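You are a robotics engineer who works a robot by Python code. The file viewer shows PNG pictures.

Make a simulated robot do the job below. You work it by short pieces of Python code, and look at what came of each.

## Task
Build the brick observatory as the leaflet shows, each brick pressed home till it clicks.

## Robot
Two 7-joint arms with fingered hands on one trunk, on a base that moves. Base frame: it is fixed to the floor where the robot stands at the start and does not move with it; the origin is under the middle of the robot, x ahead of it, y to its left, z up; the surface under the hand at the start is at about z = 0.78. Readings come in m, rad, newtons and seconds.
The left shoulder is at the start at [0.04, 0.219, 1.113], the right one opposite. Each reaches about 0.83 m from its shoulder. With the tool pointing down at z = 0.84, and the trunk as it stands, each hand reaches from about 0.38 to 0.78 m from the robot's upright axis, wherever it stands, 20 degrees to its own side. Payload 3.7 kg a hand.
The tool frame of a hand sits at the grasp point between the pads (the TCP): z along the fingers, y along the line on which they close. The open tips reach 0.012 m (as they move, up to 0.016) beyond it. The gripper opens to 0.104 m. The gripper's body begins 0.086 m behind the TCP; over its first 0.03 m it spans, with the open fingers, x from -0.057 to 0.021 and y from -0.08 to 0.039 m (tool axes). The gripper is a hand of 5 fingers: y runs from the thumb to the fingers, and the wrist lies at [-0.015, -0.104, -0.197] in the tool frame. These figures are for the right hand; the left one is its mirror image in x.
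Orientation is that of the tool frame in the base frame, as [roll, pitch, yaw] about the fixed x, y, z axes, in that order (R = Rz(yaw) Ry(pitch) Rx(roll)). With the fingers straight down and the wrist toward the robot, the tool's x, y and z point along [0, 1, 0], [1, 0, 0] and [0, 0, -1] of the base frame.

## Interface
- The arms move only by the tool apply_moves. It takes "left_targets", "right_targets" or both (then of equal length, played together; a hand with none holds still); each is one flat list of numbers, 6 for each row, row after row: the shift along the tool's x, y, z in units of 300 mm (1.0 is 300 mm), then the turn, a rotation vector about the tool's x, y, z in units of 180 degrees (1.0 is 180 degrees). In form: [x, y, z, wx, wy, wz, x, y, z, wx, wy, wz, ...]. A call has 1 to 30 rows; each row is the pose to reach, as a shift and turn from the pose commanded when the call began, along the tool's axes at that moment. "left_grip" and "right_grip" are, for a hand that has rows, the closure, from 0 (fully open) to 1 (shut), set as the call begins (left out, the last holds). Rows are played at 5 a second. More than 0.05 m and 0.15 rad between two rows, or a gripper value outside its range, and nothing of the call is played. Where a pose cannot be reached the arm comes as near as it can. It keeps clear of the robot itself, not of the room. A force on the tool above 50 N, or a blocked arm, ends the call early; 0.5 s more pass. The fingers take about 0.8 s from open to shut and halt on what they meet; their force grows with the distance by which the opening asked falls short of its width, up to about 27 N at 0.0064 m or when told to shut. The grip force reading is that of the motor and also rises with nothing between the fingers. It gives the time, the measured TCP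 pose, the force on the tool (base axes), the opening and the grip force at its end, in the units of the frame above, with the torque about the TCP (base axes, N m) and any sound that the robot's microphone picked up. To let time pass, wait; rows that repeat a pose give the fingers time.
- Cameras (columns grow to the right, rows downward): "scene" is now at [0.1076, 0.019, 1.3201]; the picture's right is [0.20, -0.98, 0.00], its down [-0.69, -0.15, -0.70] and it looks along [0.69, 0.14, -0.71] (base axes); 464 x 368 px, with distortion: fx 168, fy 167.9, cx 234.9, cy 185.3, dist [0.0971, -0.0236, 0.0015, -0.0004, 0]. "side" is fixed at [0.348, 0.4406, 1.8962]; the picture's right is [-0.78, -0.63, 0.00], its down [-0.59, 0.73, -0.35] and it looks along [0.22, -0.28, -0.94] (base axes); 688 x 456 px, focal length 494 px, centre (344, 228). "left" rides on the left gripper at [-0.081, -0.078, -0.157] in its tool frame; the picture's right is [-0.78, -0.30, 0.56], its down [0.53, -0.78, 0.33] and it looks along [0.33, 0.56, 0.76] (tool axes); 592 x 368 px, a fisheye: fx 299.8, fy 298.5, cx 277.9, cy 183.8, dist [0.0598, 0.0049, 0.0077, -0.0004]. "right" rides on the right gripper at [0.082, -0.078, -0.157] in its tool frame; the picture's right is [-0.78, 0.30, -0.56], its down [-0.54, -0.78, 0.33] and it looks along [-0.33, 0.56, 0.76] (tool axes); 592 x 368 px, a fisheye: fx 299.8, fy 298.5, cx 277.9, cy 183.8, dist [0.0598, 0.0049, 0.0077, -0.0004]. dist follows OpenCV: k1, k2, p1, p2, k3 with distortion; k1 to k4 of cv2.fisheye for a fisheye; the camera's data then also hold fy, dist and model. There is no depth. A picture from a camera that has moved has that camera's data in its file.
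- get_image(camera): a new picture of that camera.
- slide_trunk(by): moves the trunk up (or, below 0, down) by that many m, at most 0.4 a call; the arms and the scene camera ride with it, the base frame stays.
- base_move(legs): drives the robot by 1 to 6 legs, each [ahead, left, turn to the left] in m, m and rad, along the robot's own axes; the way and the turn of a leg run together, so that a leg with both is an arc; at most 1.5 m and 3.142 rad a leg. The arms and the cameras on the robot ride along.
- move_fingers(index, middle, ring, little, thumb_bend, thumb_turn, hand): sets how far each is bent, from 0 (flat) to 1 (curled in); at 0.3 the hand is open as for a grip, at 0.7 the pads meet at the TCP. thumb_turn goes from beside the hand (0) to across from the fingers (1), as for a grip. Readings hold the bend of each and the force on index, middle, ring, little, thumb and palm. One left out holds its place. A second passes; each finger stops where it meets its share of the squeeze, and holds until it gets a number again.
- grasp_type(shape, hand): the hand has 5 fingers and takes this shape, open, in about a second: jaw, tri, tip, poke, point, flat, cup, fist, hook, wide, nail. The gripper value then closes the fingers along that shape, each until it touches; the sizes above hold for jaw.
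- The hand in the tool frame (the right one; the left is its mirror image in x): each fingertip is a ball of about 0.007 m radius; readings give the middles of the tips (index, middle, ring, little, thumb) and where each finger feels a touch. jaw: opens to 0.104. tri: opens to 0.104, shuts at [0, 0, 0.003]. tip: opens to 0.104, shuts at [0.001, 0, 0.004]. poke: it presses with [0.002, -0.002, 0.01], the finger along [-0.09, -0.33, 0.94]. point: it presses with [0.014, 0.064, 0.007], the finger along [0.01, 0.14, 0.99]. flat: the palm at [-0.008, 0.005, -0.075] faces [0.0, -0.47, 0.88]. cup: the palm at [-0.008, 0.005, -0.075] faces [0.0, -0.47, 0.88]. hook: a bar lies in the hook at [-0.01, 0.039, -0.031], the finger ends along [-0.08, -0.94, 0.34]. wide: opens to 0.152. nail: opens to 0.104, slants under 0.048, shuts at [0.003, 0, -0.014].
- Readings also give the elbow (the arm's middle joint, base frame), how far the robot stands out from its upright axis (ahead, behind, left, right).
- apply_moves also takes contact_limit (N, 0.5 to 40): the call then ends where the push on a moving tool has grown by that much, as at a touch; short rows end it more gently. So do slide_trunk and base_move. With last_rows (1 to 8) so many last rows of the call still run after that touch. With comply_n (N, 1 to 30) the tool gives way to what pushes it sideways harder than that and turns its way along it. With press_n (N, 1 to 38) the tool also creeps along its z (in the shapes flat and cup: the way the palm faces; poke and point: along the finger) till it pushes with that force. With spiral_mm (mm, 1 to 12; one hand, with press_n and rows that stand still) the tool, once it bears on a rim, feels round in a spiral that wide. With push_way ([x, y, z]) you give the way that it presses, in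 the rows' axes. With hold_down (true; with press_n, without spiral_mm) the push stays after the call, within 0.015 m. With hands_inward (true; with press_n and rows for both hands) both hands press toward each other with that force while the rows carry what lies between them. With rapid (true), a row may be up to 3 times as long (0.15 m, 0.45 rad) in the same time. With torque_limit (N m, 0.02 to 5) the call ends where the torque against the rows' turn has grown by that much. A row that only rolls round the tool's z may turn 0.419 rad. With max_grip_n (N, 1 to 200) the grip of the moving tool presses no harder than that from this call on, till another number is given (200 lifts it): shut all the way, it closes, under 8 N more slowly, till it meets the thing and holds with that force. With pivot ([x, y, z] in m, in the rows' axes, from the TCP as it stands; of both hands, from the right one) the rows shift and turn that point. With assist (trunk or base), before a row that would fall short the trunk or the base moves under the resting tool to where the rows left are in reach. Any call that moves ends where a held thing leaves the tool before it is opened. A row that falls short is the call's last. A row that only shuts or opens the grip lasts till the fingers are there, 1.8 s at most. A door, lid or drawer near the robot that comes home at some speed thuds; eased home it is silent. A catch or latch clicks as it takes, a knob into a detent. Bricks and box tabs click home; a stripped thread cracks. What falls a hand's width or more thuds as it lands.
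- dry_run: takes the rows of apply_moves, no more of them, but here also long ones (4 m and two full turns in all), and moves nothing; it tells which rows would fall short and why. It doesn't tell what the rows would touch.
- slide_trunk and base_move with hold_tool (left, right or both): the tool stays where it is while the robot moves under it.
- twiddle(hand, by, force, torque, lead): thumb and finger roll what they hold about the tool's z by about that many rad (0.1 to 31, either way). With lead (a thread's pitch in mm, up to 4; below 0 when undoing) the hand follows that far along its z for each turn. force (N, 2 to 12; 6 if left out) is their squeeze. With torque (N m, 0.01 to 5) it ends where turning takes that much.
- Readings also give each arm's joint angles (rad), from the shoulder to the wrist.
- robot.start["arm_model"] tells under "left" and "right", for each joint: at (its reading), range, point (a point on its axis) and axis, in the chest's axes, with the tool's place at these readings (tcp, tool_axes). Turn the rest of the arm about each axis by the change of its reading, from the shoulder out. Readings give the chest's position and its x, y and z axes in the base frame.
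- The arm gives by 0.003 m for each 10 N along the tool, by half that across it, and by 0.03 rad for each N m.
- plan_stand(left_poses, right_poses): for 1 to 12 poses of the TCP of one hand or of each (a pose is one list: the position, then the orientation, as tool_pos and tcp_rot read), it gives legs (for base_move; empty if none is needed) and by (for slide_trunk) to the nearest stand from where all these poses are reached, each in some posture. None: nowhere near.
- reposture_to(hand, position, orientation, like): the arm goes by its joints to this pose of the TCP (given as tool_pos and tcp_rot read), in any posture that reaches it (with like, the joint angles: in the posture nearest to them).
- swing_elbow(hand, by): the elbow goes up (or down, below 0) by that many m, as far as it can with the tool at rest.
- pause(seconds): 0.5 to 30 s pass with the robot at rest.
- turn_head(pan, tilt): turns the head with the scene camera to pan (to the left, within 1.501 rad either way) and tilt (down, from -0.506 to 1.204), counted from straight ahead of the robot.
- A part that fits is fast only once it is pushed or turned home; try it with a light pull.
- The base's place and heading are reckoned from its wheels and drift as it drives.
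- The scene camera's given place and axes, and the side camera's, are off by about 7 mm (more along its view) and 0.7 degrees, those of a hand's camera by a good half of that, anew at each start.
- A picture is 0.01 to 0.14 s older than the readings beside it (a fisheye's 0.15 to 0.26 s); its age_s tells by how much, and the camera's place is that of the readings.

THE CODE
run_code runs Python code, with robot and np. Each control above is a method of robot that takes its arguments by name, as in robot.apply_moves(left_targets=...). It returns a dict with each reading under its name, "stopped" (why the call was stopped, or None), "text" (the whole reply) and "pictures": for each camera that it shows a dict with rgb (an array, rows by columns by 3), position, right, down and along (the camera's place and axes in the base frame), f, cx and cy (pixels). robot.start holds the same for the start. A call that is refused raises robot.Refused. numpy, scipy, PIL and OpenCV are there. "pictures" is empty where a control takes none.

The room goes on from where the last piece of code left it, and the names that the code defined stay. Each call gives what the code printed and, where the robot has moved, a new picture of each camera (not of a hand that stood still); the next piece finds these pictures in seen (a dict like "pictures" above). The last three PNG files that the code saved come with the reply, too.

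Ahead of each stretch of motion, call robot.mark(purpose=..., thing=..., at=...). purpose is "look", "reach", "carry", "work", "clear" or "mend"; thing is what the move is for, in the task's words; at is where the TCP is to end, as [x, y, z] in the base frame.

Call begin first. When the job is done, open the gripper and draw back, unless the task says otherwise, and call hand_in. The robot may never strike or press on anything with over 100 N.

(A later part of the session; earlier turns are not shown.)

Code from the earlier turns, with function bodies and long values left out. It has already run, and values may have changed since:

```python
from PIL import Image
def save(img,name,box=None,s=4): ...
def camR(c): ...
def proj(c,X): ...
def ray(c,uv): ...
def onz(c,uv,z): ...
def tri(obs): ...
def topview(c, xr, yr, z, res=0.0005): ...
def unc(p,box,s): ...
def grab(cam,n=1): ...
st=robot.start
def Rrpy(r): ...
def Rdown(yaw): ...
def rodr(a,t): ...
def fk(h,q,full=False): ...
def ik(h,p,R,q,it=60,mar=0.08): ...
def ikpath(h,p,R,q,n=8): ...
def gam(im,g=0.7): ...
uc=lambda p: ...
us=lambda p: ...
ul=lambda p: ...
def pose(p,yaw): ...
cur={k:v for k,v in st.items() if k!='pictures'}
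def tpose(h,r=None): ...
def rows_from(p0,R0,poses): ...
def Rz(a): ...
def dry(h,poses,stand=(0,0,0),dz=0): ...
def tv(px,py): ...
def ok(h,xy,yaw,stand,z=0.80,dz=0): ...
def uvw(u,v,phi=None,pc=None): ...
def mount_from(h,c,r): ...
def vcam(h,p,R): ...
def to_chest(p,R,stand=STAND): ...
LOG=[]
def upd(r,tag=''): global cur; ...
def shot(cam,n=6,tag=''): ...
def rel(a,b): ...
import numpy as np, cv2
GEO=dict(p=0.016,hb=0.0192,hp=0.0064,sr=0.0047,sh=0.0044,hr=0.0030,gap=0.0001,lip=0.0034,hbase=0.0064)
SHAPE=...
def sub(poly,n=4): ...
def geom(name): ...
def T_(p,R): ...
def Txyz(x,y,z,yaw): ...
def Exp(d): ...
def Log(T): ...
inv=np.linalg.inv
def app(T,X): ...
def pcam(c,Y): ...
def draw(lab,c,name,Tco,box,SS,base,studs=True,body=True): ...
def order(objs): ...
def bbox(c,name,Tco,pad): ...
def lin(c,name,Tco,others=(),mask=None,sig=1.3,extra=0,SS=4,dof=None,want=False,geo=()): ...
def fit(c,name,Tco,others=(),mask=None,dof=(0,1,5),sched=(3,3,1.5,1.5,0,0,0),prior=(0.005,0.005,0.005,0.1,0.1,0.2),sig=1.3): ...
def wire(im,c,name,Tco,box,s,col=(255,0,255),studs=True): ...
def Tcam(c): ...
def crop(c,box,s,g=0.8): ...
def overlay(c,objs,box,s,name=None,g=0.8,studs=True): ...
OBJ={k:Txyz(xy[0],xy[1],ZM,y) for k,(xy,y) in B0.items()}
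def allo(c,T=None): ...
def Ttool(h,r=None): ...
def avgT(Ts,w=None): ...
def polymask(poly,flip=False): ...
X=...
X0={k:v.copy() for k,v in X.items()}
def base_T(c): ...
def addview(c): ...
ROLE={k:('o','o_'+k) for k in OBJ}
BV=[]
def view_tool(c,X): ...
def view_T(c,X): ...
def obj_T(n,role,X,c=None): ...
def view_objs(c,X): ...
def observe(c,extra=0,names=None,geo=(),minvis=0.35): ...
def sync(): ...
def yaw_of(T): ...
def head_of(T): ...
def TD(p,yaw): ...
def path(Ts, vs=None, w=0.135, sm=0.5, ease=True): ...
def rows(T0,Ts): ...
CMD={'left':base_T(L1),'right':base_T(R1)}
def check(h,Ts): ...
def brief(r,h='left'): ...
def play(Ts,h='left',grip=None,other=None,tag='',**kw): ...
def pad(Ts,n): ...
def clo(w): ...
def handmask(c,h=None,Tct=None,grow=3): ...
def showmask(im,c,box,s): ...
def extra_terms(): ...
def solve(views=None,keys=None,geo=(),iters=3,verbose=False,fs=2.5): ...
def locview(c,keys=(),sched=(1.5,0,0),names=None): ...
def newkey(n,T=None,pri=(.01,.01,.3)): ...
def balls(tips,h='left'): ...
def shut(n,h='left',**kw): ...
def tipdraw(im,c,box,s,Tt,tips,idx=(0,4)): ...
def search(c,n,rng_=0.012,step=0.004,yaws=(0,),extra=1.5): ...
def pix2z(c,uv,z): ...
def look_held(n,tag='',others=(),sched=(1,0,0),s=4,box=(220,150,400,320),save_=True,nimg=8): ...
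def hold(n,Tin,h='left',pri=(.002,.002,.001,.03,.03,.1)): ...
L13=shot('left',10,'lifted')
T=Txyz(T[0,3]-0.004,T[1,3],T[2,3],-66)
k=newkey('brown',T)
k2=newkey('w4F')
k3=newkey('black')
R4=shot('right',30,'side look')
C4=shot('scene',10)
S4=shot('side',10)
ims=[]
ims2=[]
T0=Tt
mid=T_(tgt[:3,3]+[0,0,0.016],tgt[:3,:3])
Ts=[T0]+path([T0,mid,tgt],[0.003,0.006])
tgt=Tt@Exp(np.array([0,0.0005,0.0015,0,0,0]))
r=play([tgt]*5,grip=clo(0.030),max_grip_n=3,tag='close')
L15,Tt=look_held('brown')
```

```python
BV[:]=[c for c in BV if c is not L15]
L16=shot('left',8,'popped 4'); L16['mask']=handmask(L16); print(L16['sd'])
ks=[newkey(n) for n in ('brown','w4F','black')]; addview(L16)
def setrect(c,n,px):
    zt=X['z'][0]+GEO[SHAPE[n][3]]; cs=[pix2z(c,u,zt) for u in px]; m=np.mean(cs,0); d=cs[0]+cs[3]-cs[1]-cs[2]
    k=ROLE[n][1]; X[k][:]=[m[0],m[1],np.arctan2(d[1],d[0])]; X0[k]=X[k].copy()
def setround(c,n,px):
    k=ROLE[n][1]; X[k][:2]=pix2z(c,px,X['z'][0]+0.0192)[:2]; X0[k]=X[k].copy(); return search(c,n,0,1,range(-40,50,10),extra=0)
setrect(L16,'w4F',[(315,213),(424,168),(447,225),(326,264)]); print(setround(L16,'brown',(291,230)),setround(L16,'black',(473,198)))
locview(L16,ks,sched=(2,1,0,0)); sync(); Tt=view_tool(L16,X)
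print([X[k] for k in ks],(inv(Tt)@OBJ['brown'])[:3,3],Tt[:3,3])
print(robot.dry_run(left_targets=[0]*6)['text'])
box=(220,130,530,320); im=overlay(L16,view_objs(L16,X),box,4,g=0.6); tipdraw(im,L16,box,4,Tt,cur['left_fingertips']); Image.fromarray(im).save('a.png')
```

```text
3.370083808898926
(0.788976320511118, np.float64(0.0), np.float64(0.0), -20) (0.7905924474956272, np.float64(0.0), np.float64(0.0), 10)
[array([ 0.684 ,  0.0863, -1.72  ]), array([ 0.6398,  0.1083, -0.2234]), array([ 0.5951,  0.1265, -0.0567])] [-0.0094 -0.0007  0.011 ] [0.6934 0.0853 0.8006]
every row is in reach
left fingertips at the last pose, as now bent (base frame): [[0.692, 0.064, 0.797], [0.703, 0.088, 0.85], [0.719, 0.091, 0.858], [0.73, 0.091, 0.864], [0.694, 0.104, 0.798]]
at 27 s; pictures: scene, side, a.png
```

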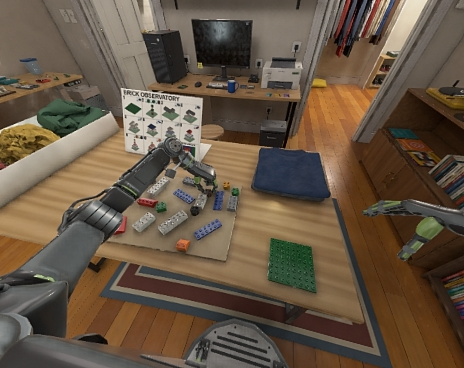

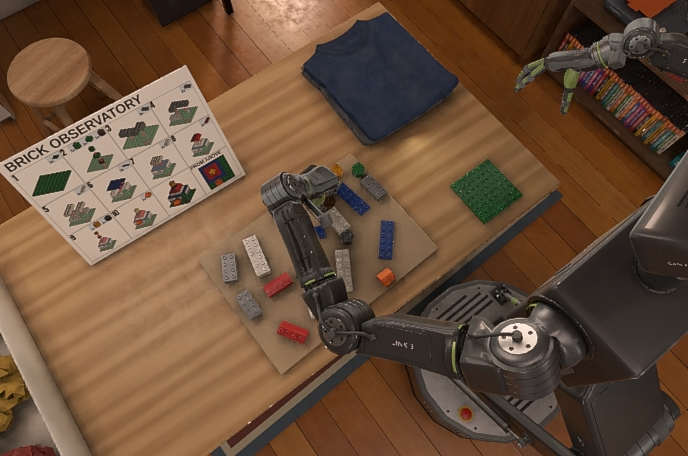

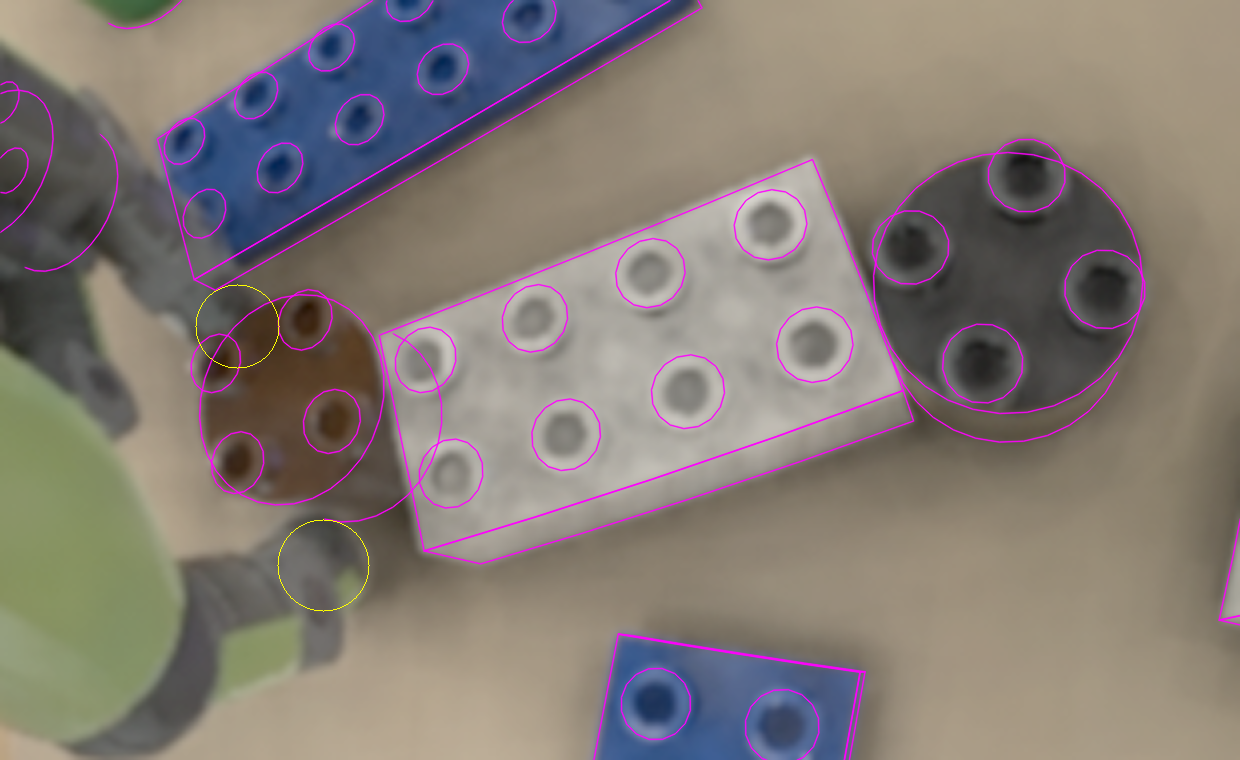

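```python
r=upd(robot.pause(seconds=0.5)); brief(r); print(np.array(r['left_fingertips'])[[0,4]].tolist(),r['left_bend'])
print([k for k in r if k not in st])
L17,Tt=look_held('brown',others=('w4F','black'),nimg=4); print(L17['sd'])
```

```text
t 27.6 stop None p [0.6943 0.0839 0.8008] head -91.8 tilt 0.4 F [-0.3, -0.2, -0.1] M [-0.03, -0.01, -0.03] w 0.0274 gf 0.0 ff [0.0, 0.0, 0.0, 0.0, 0.0, 0.0]
   > left_mean force: [0.11, -0.07, 0.31]
   > right_mean force: [0.04, 0.33, -0.09]
[[0.0005, 0.0219, 0.0038], [-0.0001, -0.0231, 0.0027]] [0.58, 0.93, 0.95, 0.96, 0.59, 1.0]
['left_mean force', 'right_mean force']
brick in tool [-0.012  -0.0008  0.011 ] [ 0.6816  0.0862 -1.8146] yaw -104.0
2.1151440143585205
at 28 s; pictures: scene, side, a.png
```

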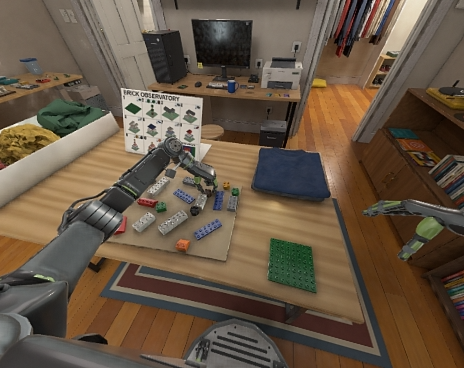

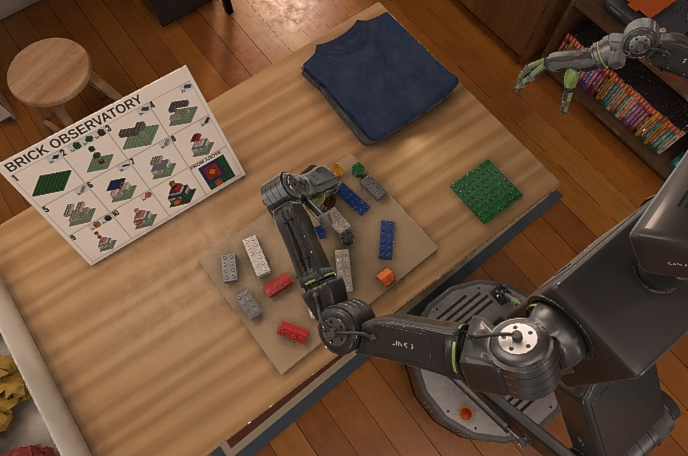

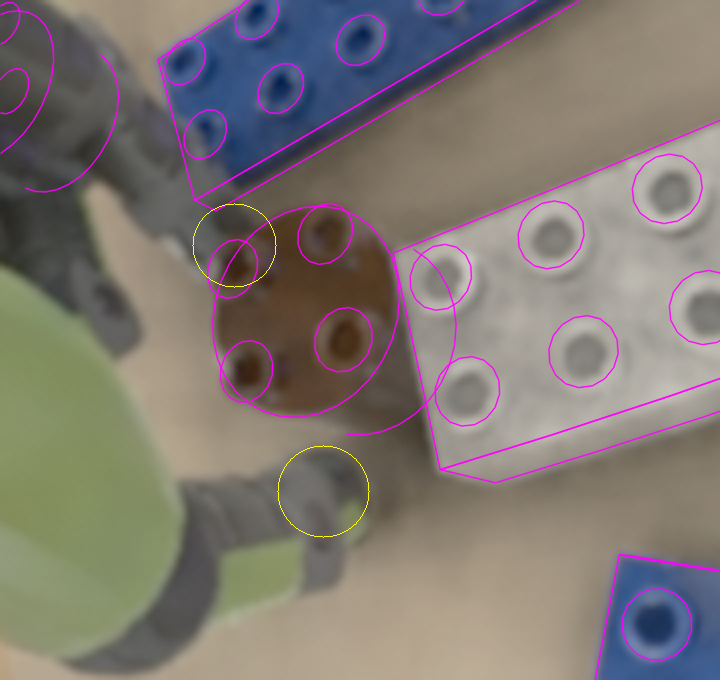

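```python
robot.mark(purpose='mend',thing='brown round brick',at=[float(x) for x in OBJ['brown'][:3,3]+[0.007,0,0.014]])
CMD['left']=Tt; T0=Tt
hov=TD(OBJ['brown'][:3,3]+[0,0,0.046],-106)@Exp(np.array([-0.007,0,0,0,0,0]))
mid=T_(T0[:3,3]+[0,0,0.028],T0[:3,:3])
r=play(path([T0,mid,hov],[0.018,0.02]),tag='up')
def fingers(h='left',**kw):
    r=upd(robot.move_fingers(hand=h,**kw),'fingers'); brief(r,h); print((np.array(r[h+'_fingertips'])*1e3).round(1).tolist(),r[h+'_bend']); return r
r=fingers(index=0.58,middle=0.555,ring=0.65,little=0.95,thumb_bend=0.53,thumb_turn=1.0)
L18,Tt=look_held('brown',box=(180,120,420,340))
```

```text
t 28.3 stop stopped in row 2 (left hand): the held thing left the tool; the commanded pose is now the measured one p [0.6939 0.0838 0.8013] head -91.8 tilt 0.4 F [0.5, 0.1, 0.3] M [0.02, 0.06, 0.01] w 0.0274 gf 0.1 ff [0.0, 0.0, 0.0, 0.0, 0.1, 0.0]
   > left joints allow a turn about the tool's z of: [0.873, -2.443]
   > stopped in row 2 (left hand): the held thing left the tool; the commanded pose is now the measured one
t 29.5 stop None p [0.6933 0.0848 0.8018] head -91.8 tilt 0.4 F [0.2, 0.4, 0.3] M [0.03, -0.01, 0.0] w 0.0406 gf 0.1 ff [0.0, 0.1, 0.1, 0.0, 0.1, 0.0]
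   > left_mean force: [0.15, 0.11, 0.32]
   > right_mean force: [-0.02, -0.05, 0.14]
[[-2.5, 25.0, 4.7], [8.5, -4.8, -43.0], [24.4, -8.1, -53.3], [35.9, -10.7, -60.5], [0.0, -31.2, 2.9]] [0.56, 0.9, 0.94, 0.96, 0.53, 1.0]
brick in tool [-0.0118 -0.0012  0.0117] [ 0.6813  0.0863 -1.8453] yaw -105.7
at 29 s; pictures: scene, left, side, a.png
```

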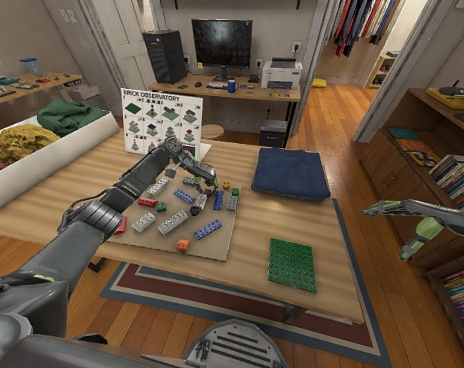

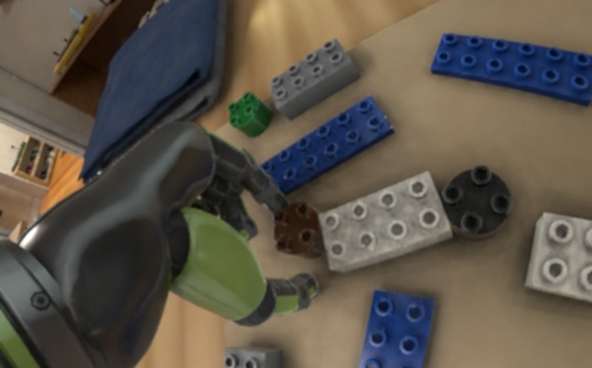

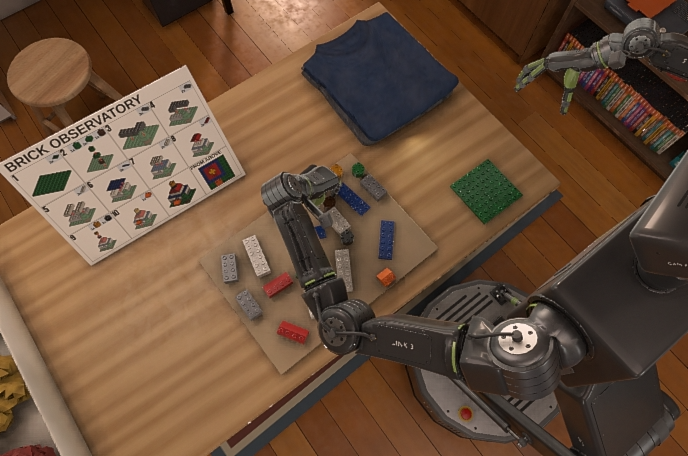

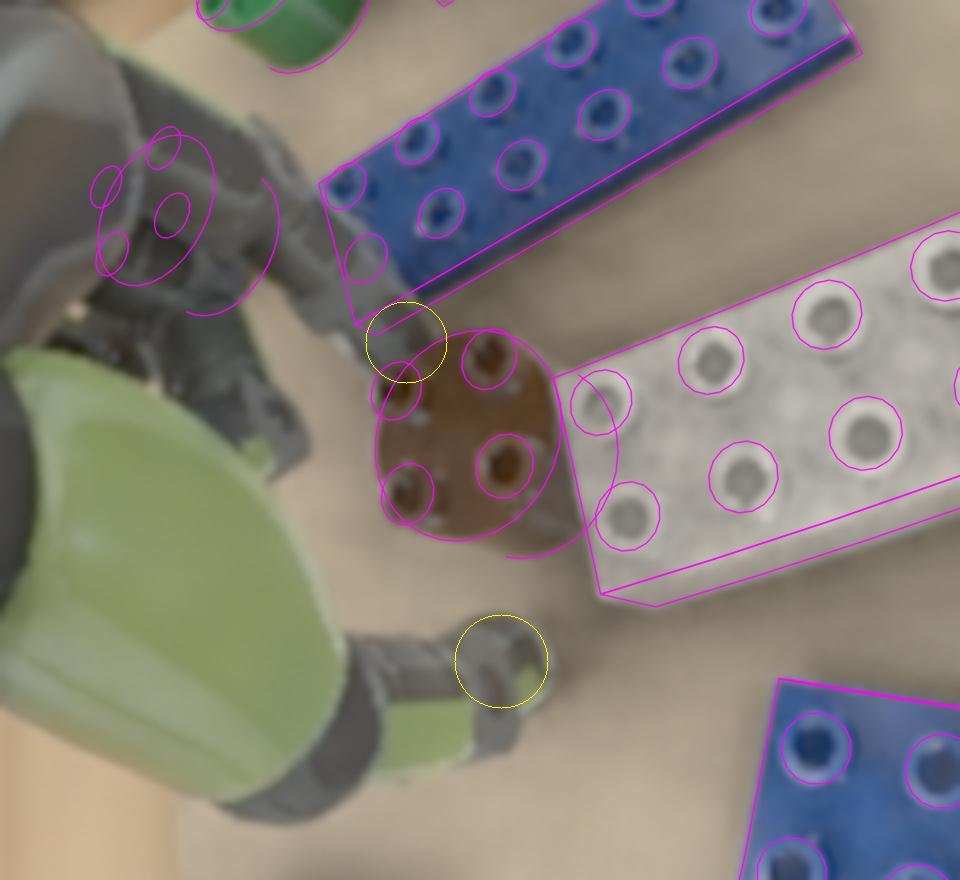

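```python
_play=play
class Halt(Exception): pass
def play(Ts,h='left',allow=False,**kw):
    r=_play(Ts,h,**kw)
    if r['stopped'] and not allow: raise Halt(r['stopped'])
    return r
CMD['left']=Tt; T0=Tt
mid=T_(T0[:3,3]+[0,0,0.028],T0[:3,:3])
r=play(path([T0,mid,hov],[0.018,0.02]),tag='up',max_grip_n=8)
r=fingers(index=0.58,middle=0.555,ring=0.65,little=0.95,thumb_bend=0.53,thumb_turn=1.0)
L18,Tt=look_held('brown',box=(180,120,420,340))
```

```text
t 31.2 stop None p [0.6748 0.0887 0.8347] head -106.2 tilt 0.2 F [0.0, -0.3, -0.9] M [0.03, 0.02, -0.01] w 0.0392 gf 0.2 ff [0.0, 0.0, 0.0, 0.1, 0.1, 0.0]
   > left joints allow a turn about the tool's z of: [1.571, -4.189]
t 32.5 stop None p [0.6748 0.0886 0.8348] head -106.0 tilt 0.2 F [-0.2, 0.2, 0.5] M [-0.02, -0.03, 0.0] w 0.039 gf 0.1 ff [0.1, 0.0, 0.0, 0.0, 0.0, 0.1]
   > left_mean force: [0.07, 0.16, -0.13]
   > right_mean force: [0.08, -0.12, 0.16]
[[-6.0, 24.4, 4.5], [11.4, 12.1, -17.3], [27.1, -2.2, -29.4], [32.9, -14.0, -58.5], [0.7, -30.5, 1.9]] [0.56, 0.74, 0.81, 0.95, 0.54, 1.0]
brick in tool [0.0074 0.0001 0.0448] [ 0.6811  0.0861 -1.8364] yaw -105.2
at 32 s; pictures: scene, left, side, a.png
```

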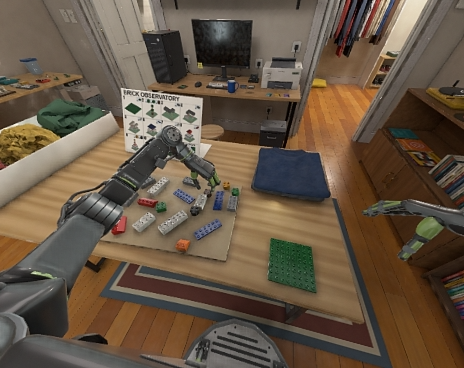

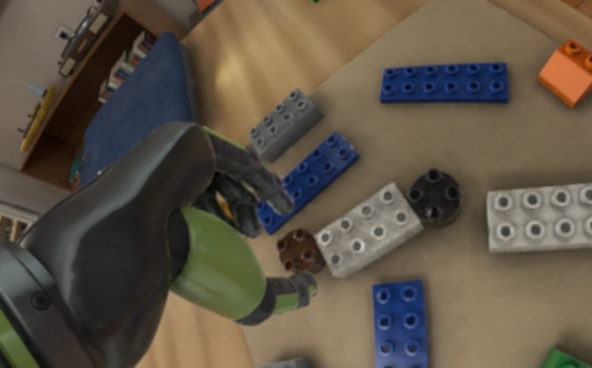

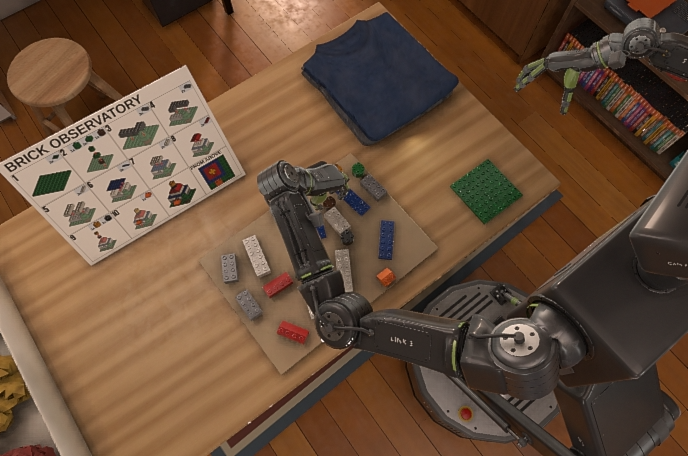

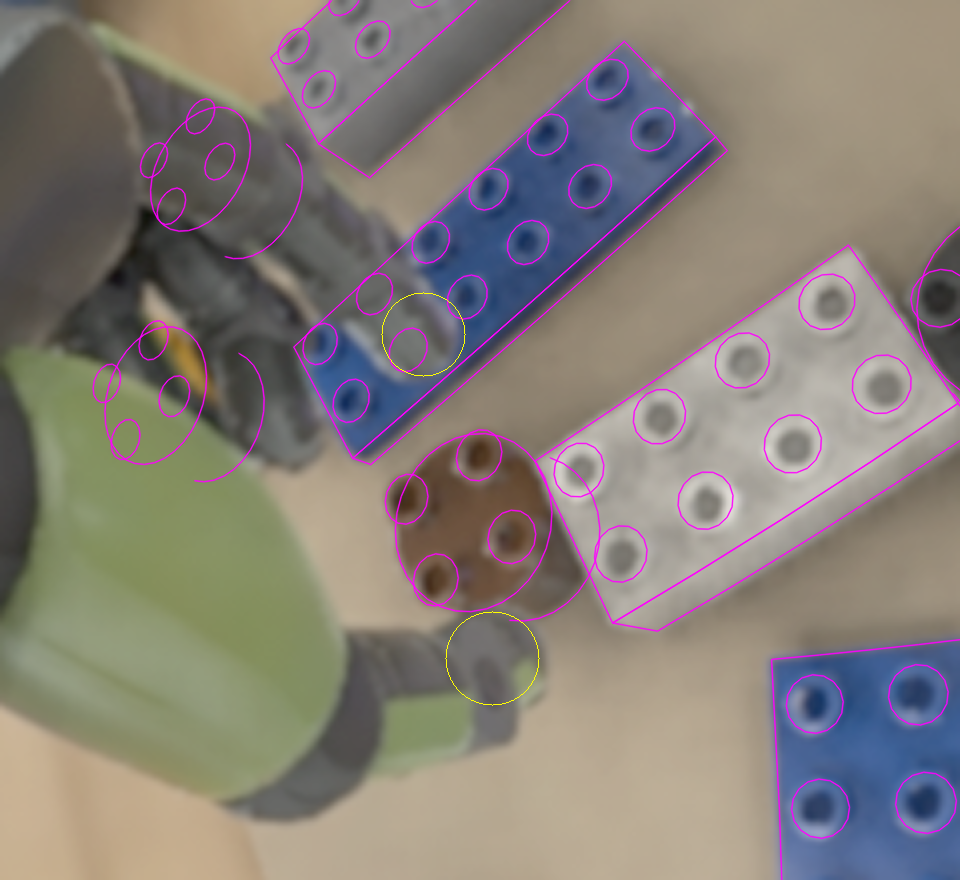

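```python
CMD['left']=Tt
tgt=TD(OBJ['brown'][:3,3]+[0,0,0.040],-106)@Exp(np.array([-0.007,0,0,0,0,0]))
r=play(path([Tt,tgt],[0.002]),max_grip_n=30); print((np.array(r['left_fingertips'])*1e3).round(1).tolist(),r['left_bend'])
if r['left_bend'][1]>0.6: r=fingers(middle=0.555,ring=0.65)
```

```text
t 34.0 stop None p [0.6762 0.0877 0.8308] head -106.0 tilt 0.2 F [1.1, -0.4, 0.2] M [0.0, -0.01, 0.0] w 0.0393 gf 0.1 ff [0.0, 0.1, 0.0, 0.0, 0.1, 0.1]
   > left joints allow a turn about the tool's z of: [1.047, -4.189]
[[-6.0, 24.4, 4.5], [11.1, 24.7, 1.8], [25.5, 4.3, -10.1], [32.9, -14.0, -58.5], [0.7, -30.5, 1.9]] [0.56, 0.58, 0.73, 0.95, 0.54, 1.0]
at 34 s; pictures: scene, left, side
```

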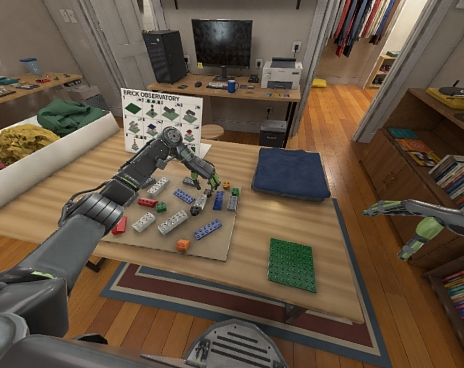

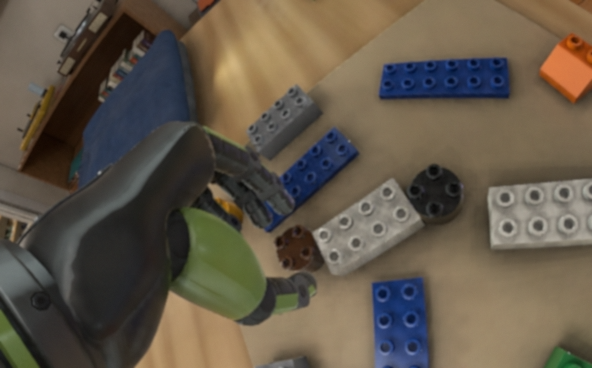

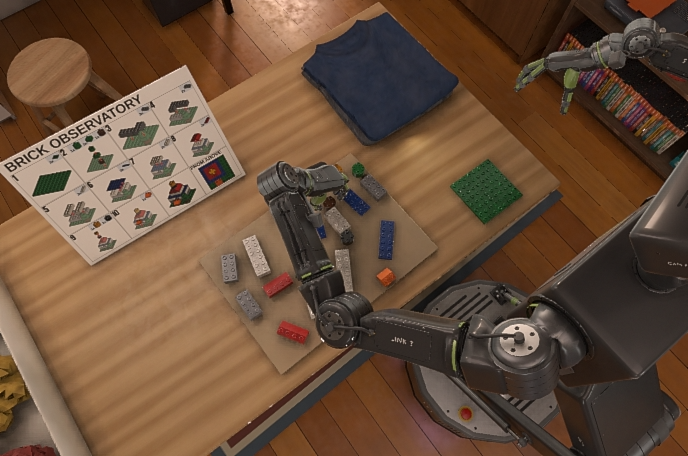

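```python
T0=CMD['left']
tgt=TD(OBJ['brown'][:3,3]+[0,0,0.0140],-106)@Exp(np.array([-0.0075,0.001,0,0,0,0]))
mid=T_(tgt[:3,3]+[0,0,0.018],tgt[:3,:3])
r=play(path([T0,mid,tgt],[0.002,0.005])); print((np.array(r['left_fingertips'])*1e3).round(1).tolist(),r['left_bend'])
def look_held(n,tag='',others=(),sched=(1,0,0),s=4,box=(220,150,400,320),save_=True,nimg=8,idx=(0,1,2,4)):
    c=shot('left',nimg,tag); c['mask']=handmask(c); k=newkey(n); addview(c); locview(c,[k]+[ROLE[o][1] for o in others],sched=sched); sync()
    Tt=view_tool(c,X); print('brick in tool',(inv(Tt)@OBJ[n])[:3,3],X[k],'yaw %.1f'%yaw_of(OBJ[n]),'sd %.1f'%c['sd'])
    if save_:
        im=overlay(c,view_objs(c,X),box,s,g=0.6); tipdraw(im,c,box,s,Tt,cur['left_fingertips'],idx); Image.fromarray(im).save('a.png')
    return c,Tt
L19,Tt=look_held('brown')
```

```text
t 36.3 stop None p [0.6749 0.0872 0.8034] head -106.0 tilt 0.2 F [-0.5, 0.3, 0.0] M [0.01, 0.01, 0.03] w 0.0394 gf 0.1 ff [0.0, 0.1, 0.0, 0.1, 0.0, 0.0]
   > left joints allow a turn about the tool's z of: [1.047, -2.618]
[[-6.0, 24.4, 4.5], [11.5, 26.4, 4.5], [26.9, 14.1, -0.1], [32.9, -14.0, -58.5], [0.7, -30.5, 1.9]] [0.56, 0.55, 0.65, 0.95, 0.54, 1.0]
brick in tool [ 0.0068 -0.0005  0.0146] [ 0.681   0.0861 -1.8489] yaw -105.9 sd 5.2
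at 36 s; pictures: scene, left, side, a.png
```

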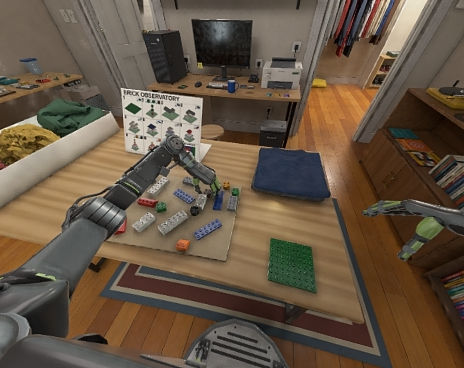

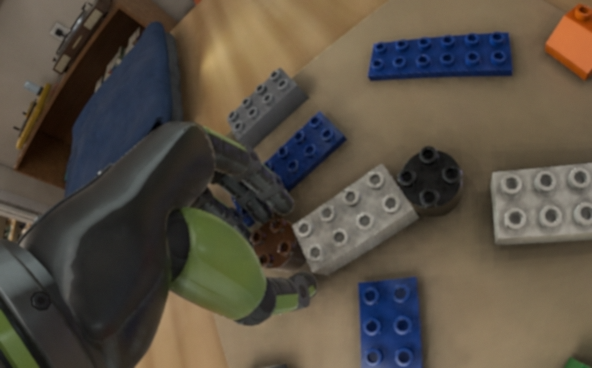

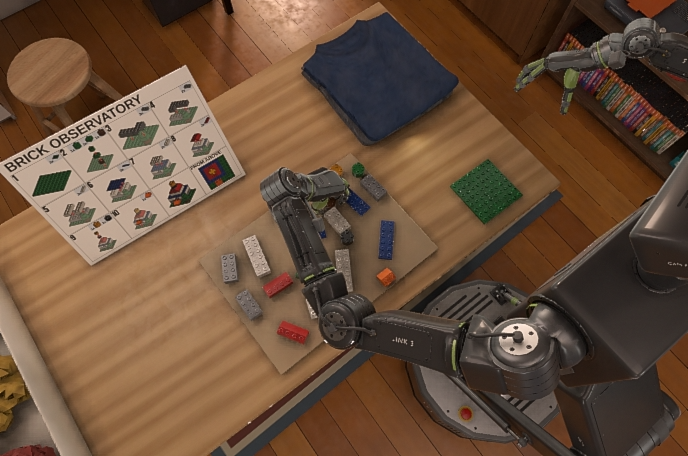

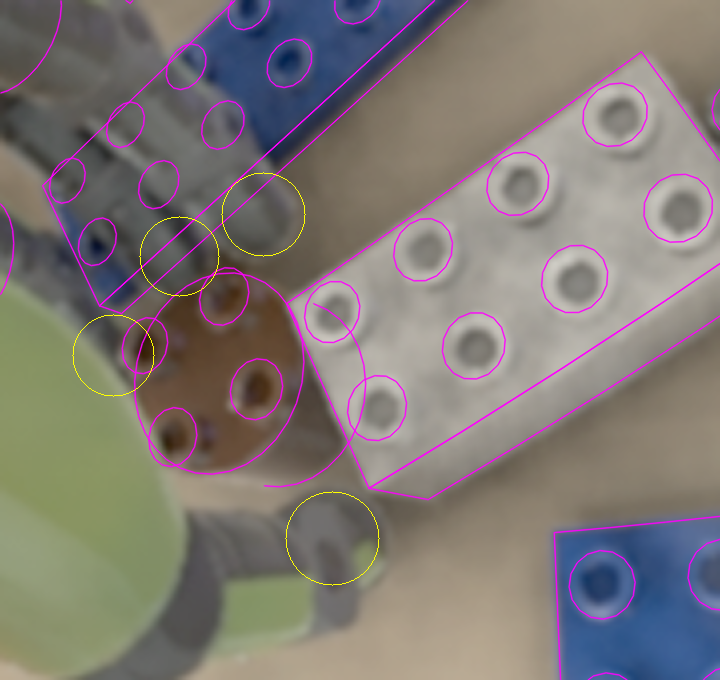

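```python
CMD['left']=Tt
r=fingers(index=0.64,middle=0.60,ring=0.69,thumb_bend=0.615)
print([k for k in r if k not in st])
L20,Tt=look_held('brown')
```

```text
t 37.2 stop None p [0.6748 0.0874 0.8042] head -106.0 tilt 0.2 F [-0.3, 0.2, 2.2] M [0.02, -0.01, 0.01] w 0.0218 gf 0.1 ff [0.1, 0.0, 0.0, 0.0, 0.0, 0.1]
   > left_mean force: [-0.25, 0.36, 0.52]
   > right_mean force: [-0.01, 0.11, -0.12]
[[-6.7, 16.2, 3.7], [11.3, 20.6, 4.6], [28.6, 9.1, -0.2], [32.9, -14.0, -58.5], [-0.3, -21.3, 3.1]] [0.63, 0.59, 0.69, 0.95, 0.61, 1.0]
['left_mean force', 'right_mean force']
brick in tool [ 0.0062 -0.002   0.0146] [ 0.6806  0.0875 -1.7395] yaw -99.7 sd 2.2
at 37 s; pictures: scene, left, side, a.png
```

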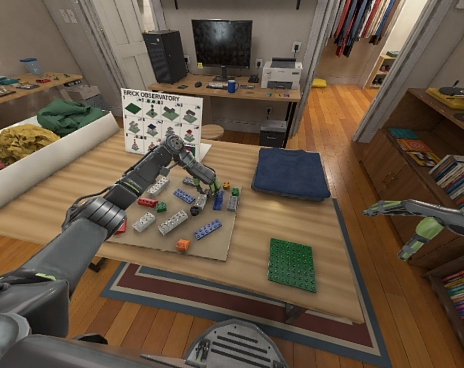

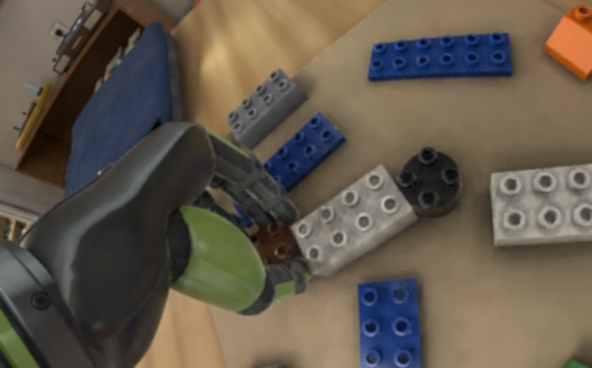

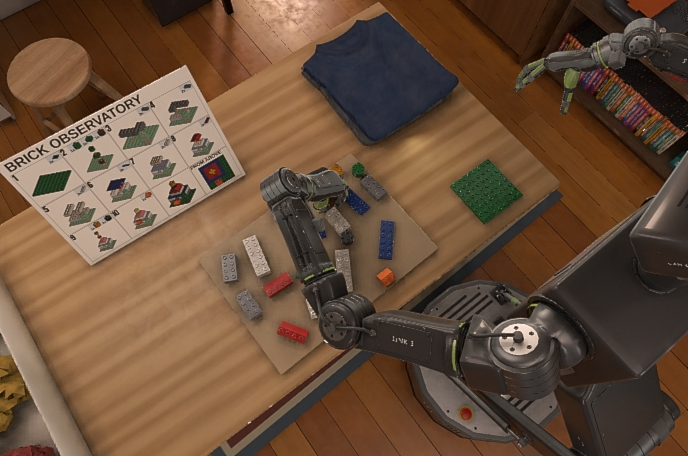

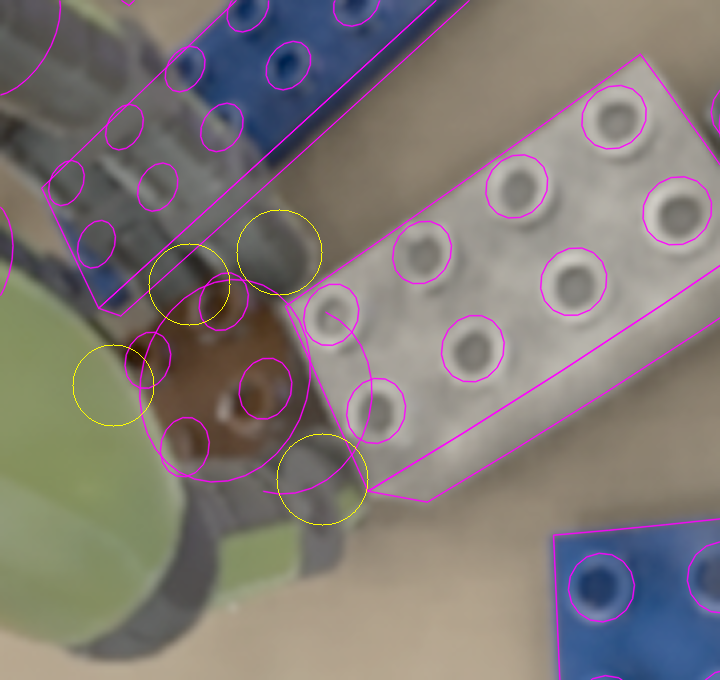

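```python
BV[:]=[c for c in BV if c is not L20]
robot.mark(purpose='carry',thing='brown round brick',at=[float(x) for x in list(uvw(7,1))+[0.805]])
CMD['left']=Tt; T0=Tt
tgt=T_(T0[:3,3]+[0.001,0,0.012],T0[:3,:3])
r=play([T0]+path([T0,tgt],[0.005]),allow=True,tag='lift'); print((np.array(r['left_fingertips'])*1e3).round(1).tolist(),r['left_bend'],[k for k in r if k not in st])
Lx=grab('left',8); Rx=grab('right',16); print(Lx['sd'])
box=(220,150,400,320); a=crop(Lx,box,4,g=0.55); b=crop(Rx,(50,0,135,85),8,0.6)
Image.fromarray(np.hstack([a,b])).save('a.png')
```

```text
t 38.8 stop None p [0.6745 0.0872 0.8186] head -106.2 tilt 0.2 F [0.1, 0.1, 0.7] M [0.0, 0.01, 0.0] w 0.0212 gf 0.1 ff [0.1, 0.0, 0.1, 0.0, 0.0, 0.1]
   > left joints allow a turn about the tool's z of: [1.047, -2.618]
[[-6.0, 15.1, 3.4], [11.3, 20.6, 4.6], [28.6, 9.1, -0.2], [32.9, -14.0, -58.5], [0.2, -20.4, 4.1]] [0.63, 0.59, 0.69, 0.95, 0.61, 1.0] ["left joints allow a turn about the tool's z of"]
4.030472755432129
at 39 s; pictures: scene, left, side, a.png
```

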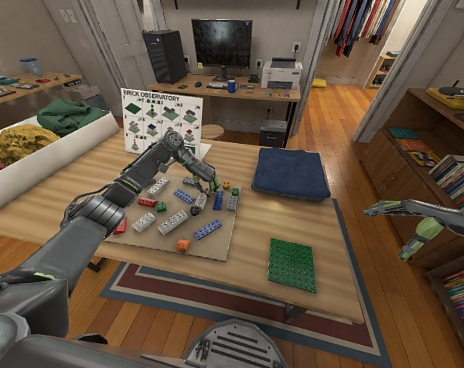

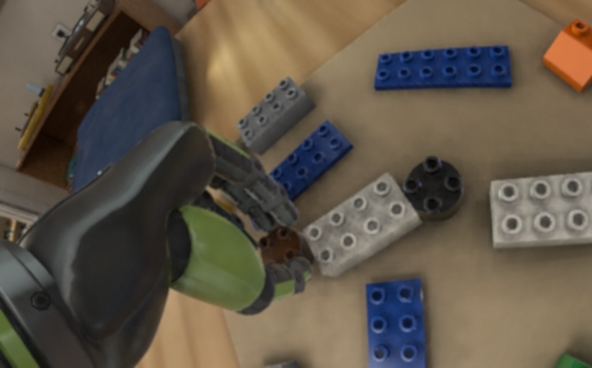

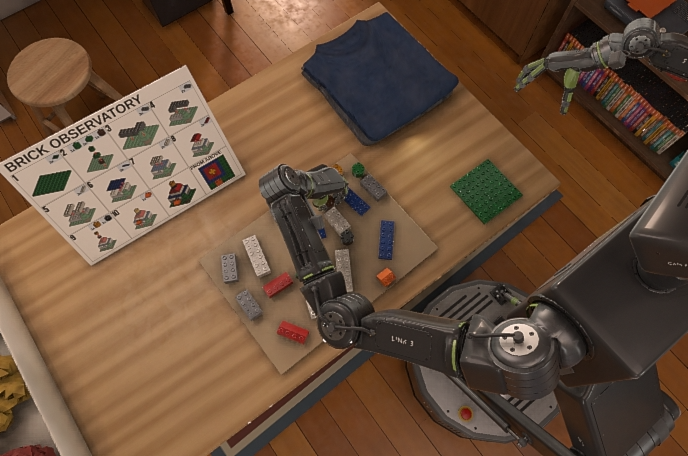

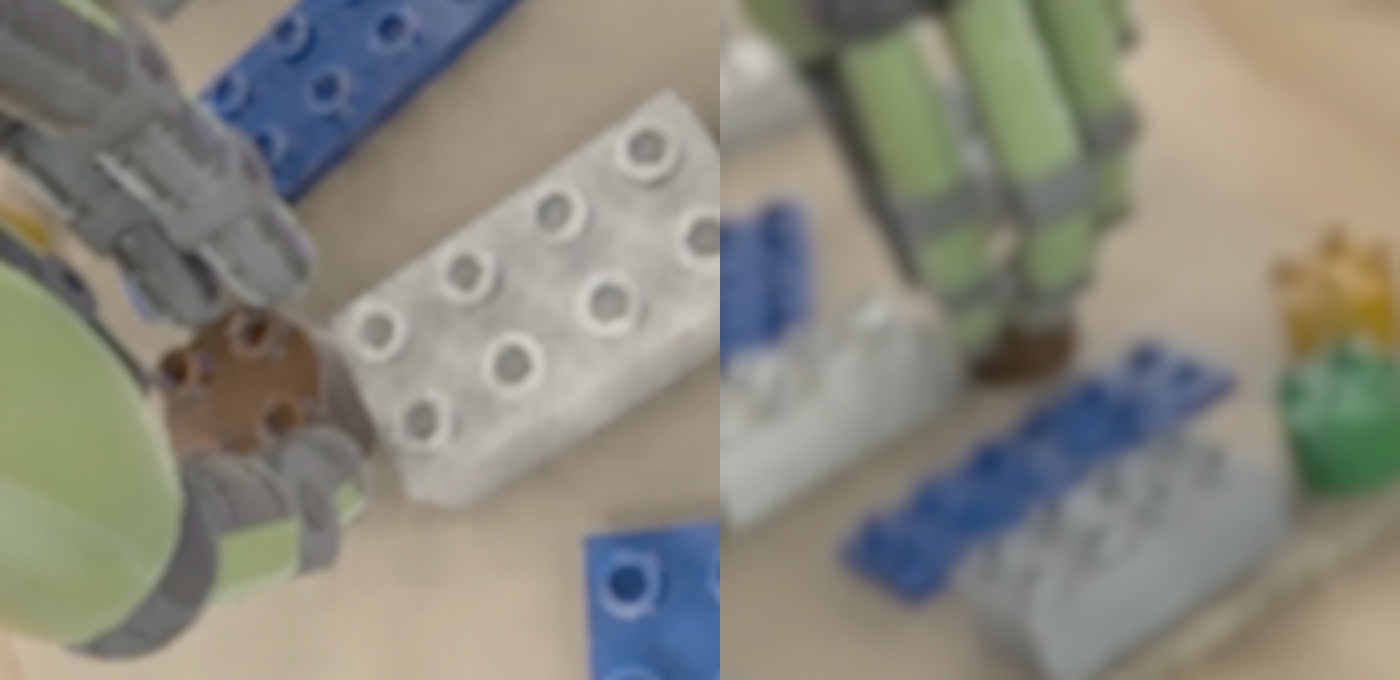

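```python
for tag,d in LOG:
    if abs(d['left_wrist_force'][2])>1.2 or d['left_grip_force']>0.5: print(d['time'],tag,d['left_wrist_force'],d['left_torque'],d['left_grip_force'],d['left_finger forces'],d['right_finger forces'],d['right_grip_force'],d['left_tool_pos'],d['chest position'],d['left_joint angles'])
print([(d['time'],d['left_wrist_force'][2],d['right_wrist_force'][2]) for t_,d in LOG])
L21,Tt=look_held('brown',sched=(2,1,0,0),s=5)
print(Tt[:3,3])
```

```text
8.6  [0.4, 0.5, 2.5] [0.01, -0.01, 0.01] 0.0 [0.1, 0.0, 0.1, 0.1, 0.0, 0.0] [0.0, 0.0, 0.0, 0.0, 0.0, 0.0] 0.1 [0.748, 0.0941, 0.8102] [0.0973, -0.0028, 1.1094] [0.916, 0.625, -0.667, 1.204, 1.223, -1.194, -0.534]
20.4  [0.6, 0.2, 0.6] [0.02, -0.03, 0.0] 2.0 [0.1, 0.0, 0.0, 0.0, 0.1, 0.1] [0.0, 0.1, 0.0, 0.0, 0.0, 0.1] 0.2 [0.6978, 0.0841, 0.8067] [0.0962, -0.0011, 1.1111] [0.915, 0.616, -0.67, 1.19, 1.438, -1.398, -1.004]
21.0  [-0.1, -1.2, 1.7] [0.02, 0.03, 0.01] 1.3 [0.0, 0.0, 0.0, 0.1, 0.0, 0.1] [0.1, 0.0, 0.0, 0.0, 0.1, 0.0] 0.1 [0.6978, 0.0839, 0.8072] [0.0961, -0.0012, 1.1112] [0.915, 0.616, -0.67, 1.19, 1.438, -1.4, -1.004]
26.2 close [0.2, -0.2, 3.5] [-0.03, -0.04, 0.02] 1.0 [0.0, 0.0, 0.1, 0.0, 0.0, 0.0] [0.0, 0.1, 0.0, 0.0, 0.0, 0.0] 0.0 [0.6947, 0.0845, 0.8022] [0.0961, -0.0012, 1.1112] [0.927, 0.595, -0.674, 1.138, 1.464, -1.442, -1.114]
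37.2 fingers [-0.3, 0.2, 2.2] [0.02, -0.01, 0.01] 0.1 [0.1, 0.0, 0.0, 0.0, 0.0, 0.1] [0.0, 0.0, 0.0, 0.0, 0.0, 0.0] 0.1 [0.6748, 0.0874, 0.8042] [0.096, -0.0012, 1.1112] [0.955, 0.576, -0.688, 1.101, 1.515, -1.585, -1.318]
[(1.8, -1.0, -0.1), (2.7, -0.4, 0.6), (5.9, -0.2, 0.2), (7.3, 0.1, -0.2), (8.0, -0.5, -0.5), (8.6, 2.5, 0.8), (9.2, 0.1, 1.2), (11.4, 0.9, 0.0), (12.3, 0.0, -0.4), (14.6, -0.2, 0.6), (15.9, 0.0, 0.6), (19.0, -0.2, -0.1), (19.5, 0.1, 0.2), (20.4, 0.6, 0.0), (21.0, 1.7, 0.5), (22.4, 1.0, -0.5), (24.8, 0.2, 0.2), (26.2, 3.5, -0.7), (27.6, -0.1, -0.1), (28.3, 0.3, 0.1), (29.5, 0.3, 0.4), (31.2, -0.9, -0.2), (32.5, 0.5, -1.3), (34.0, 0.2, -0.4), (36.3, 0.0, 0.3), (37.2, 2.2, -1.2), (38.8, 0.7, -0.2)]
brick in tool [ 0.0084 -0.0015  0.0274] [ 0.683   0.0866 -1.8131] yaw -103.9 sd 2.7
[0.6745 0.0875 0.817 ]
at 39 s; pictures: a.png
```

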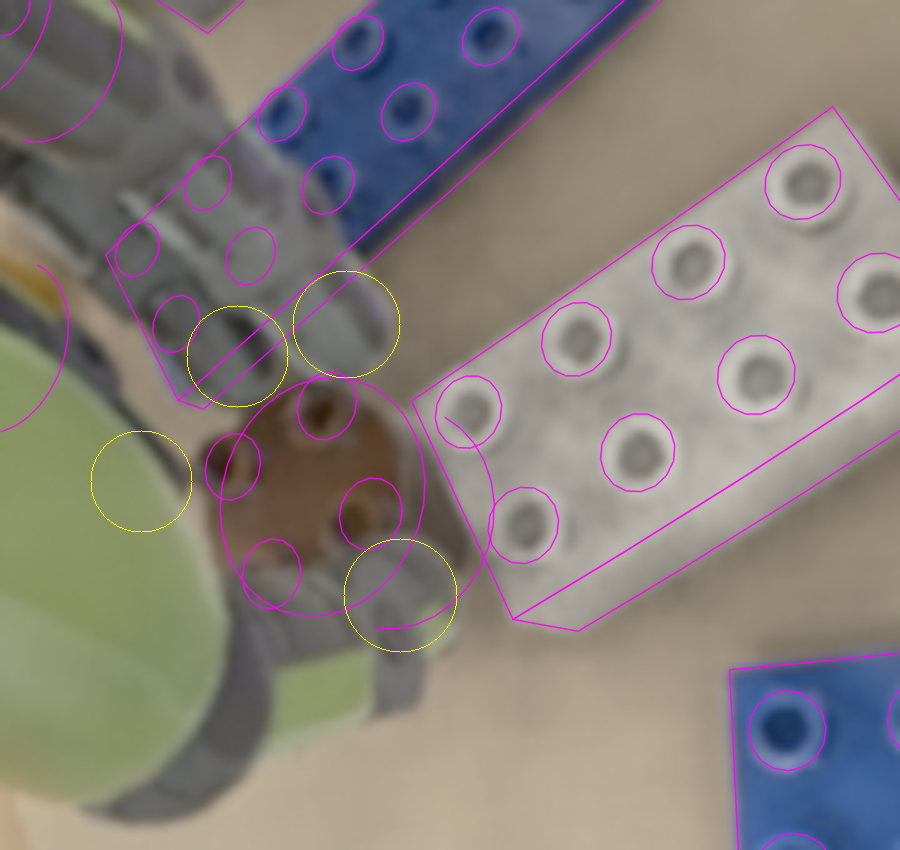

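```python
print(search(L21,'brown',0.004,0.001,(-8,-4,0,4,8),extra=0)); locview(L21,[ROLE['brown'][1]],sched=(0,0)); sync(); Tt=view_tool(L21,X)
print('brick in tool',(inv(Tt)@OBJ['brown'])[:3,3],yaw_of(OBJ['brown']))
R5=shot('right',30,'side look'); addview(R5); R5['mask']=handmask(R5)|handmask(R5,'left',inv(view_T(R5,X))@Tt,grow=0); locview(R5,sched=(0,0))
box=(235,190,335,300); a=overlay(L21,view_objs(L21,X),box,7,g=0.55); showmask(a,L21,box,7)
u=pcam(R5,app(inv(view_T(R5,X))@Tt,[0.005,0,0.015])).round().astype(int); box=(u[0]-25,u[1]-30,u[0]+25,u[1]+25)
b=overlay(R5,[o for o in view_objs(R5,X) if o[0] in('brown','w4F','blue2')],box,14,g=0.6,studs=False); tipdraw(b,R5,box,14,Tt,cur['left_fingertips'],(0,1,2))
Image.fromarray(np.hstack([a,b])).save('a.png')
```

```text
(0.5147740496936095, np.float64(0.002), np.float64(-0.001), -4)
brick in tool [ 0.011  -0.0007  0.0274] -109.05518301244095
at 39 s; pictures: a.png
```

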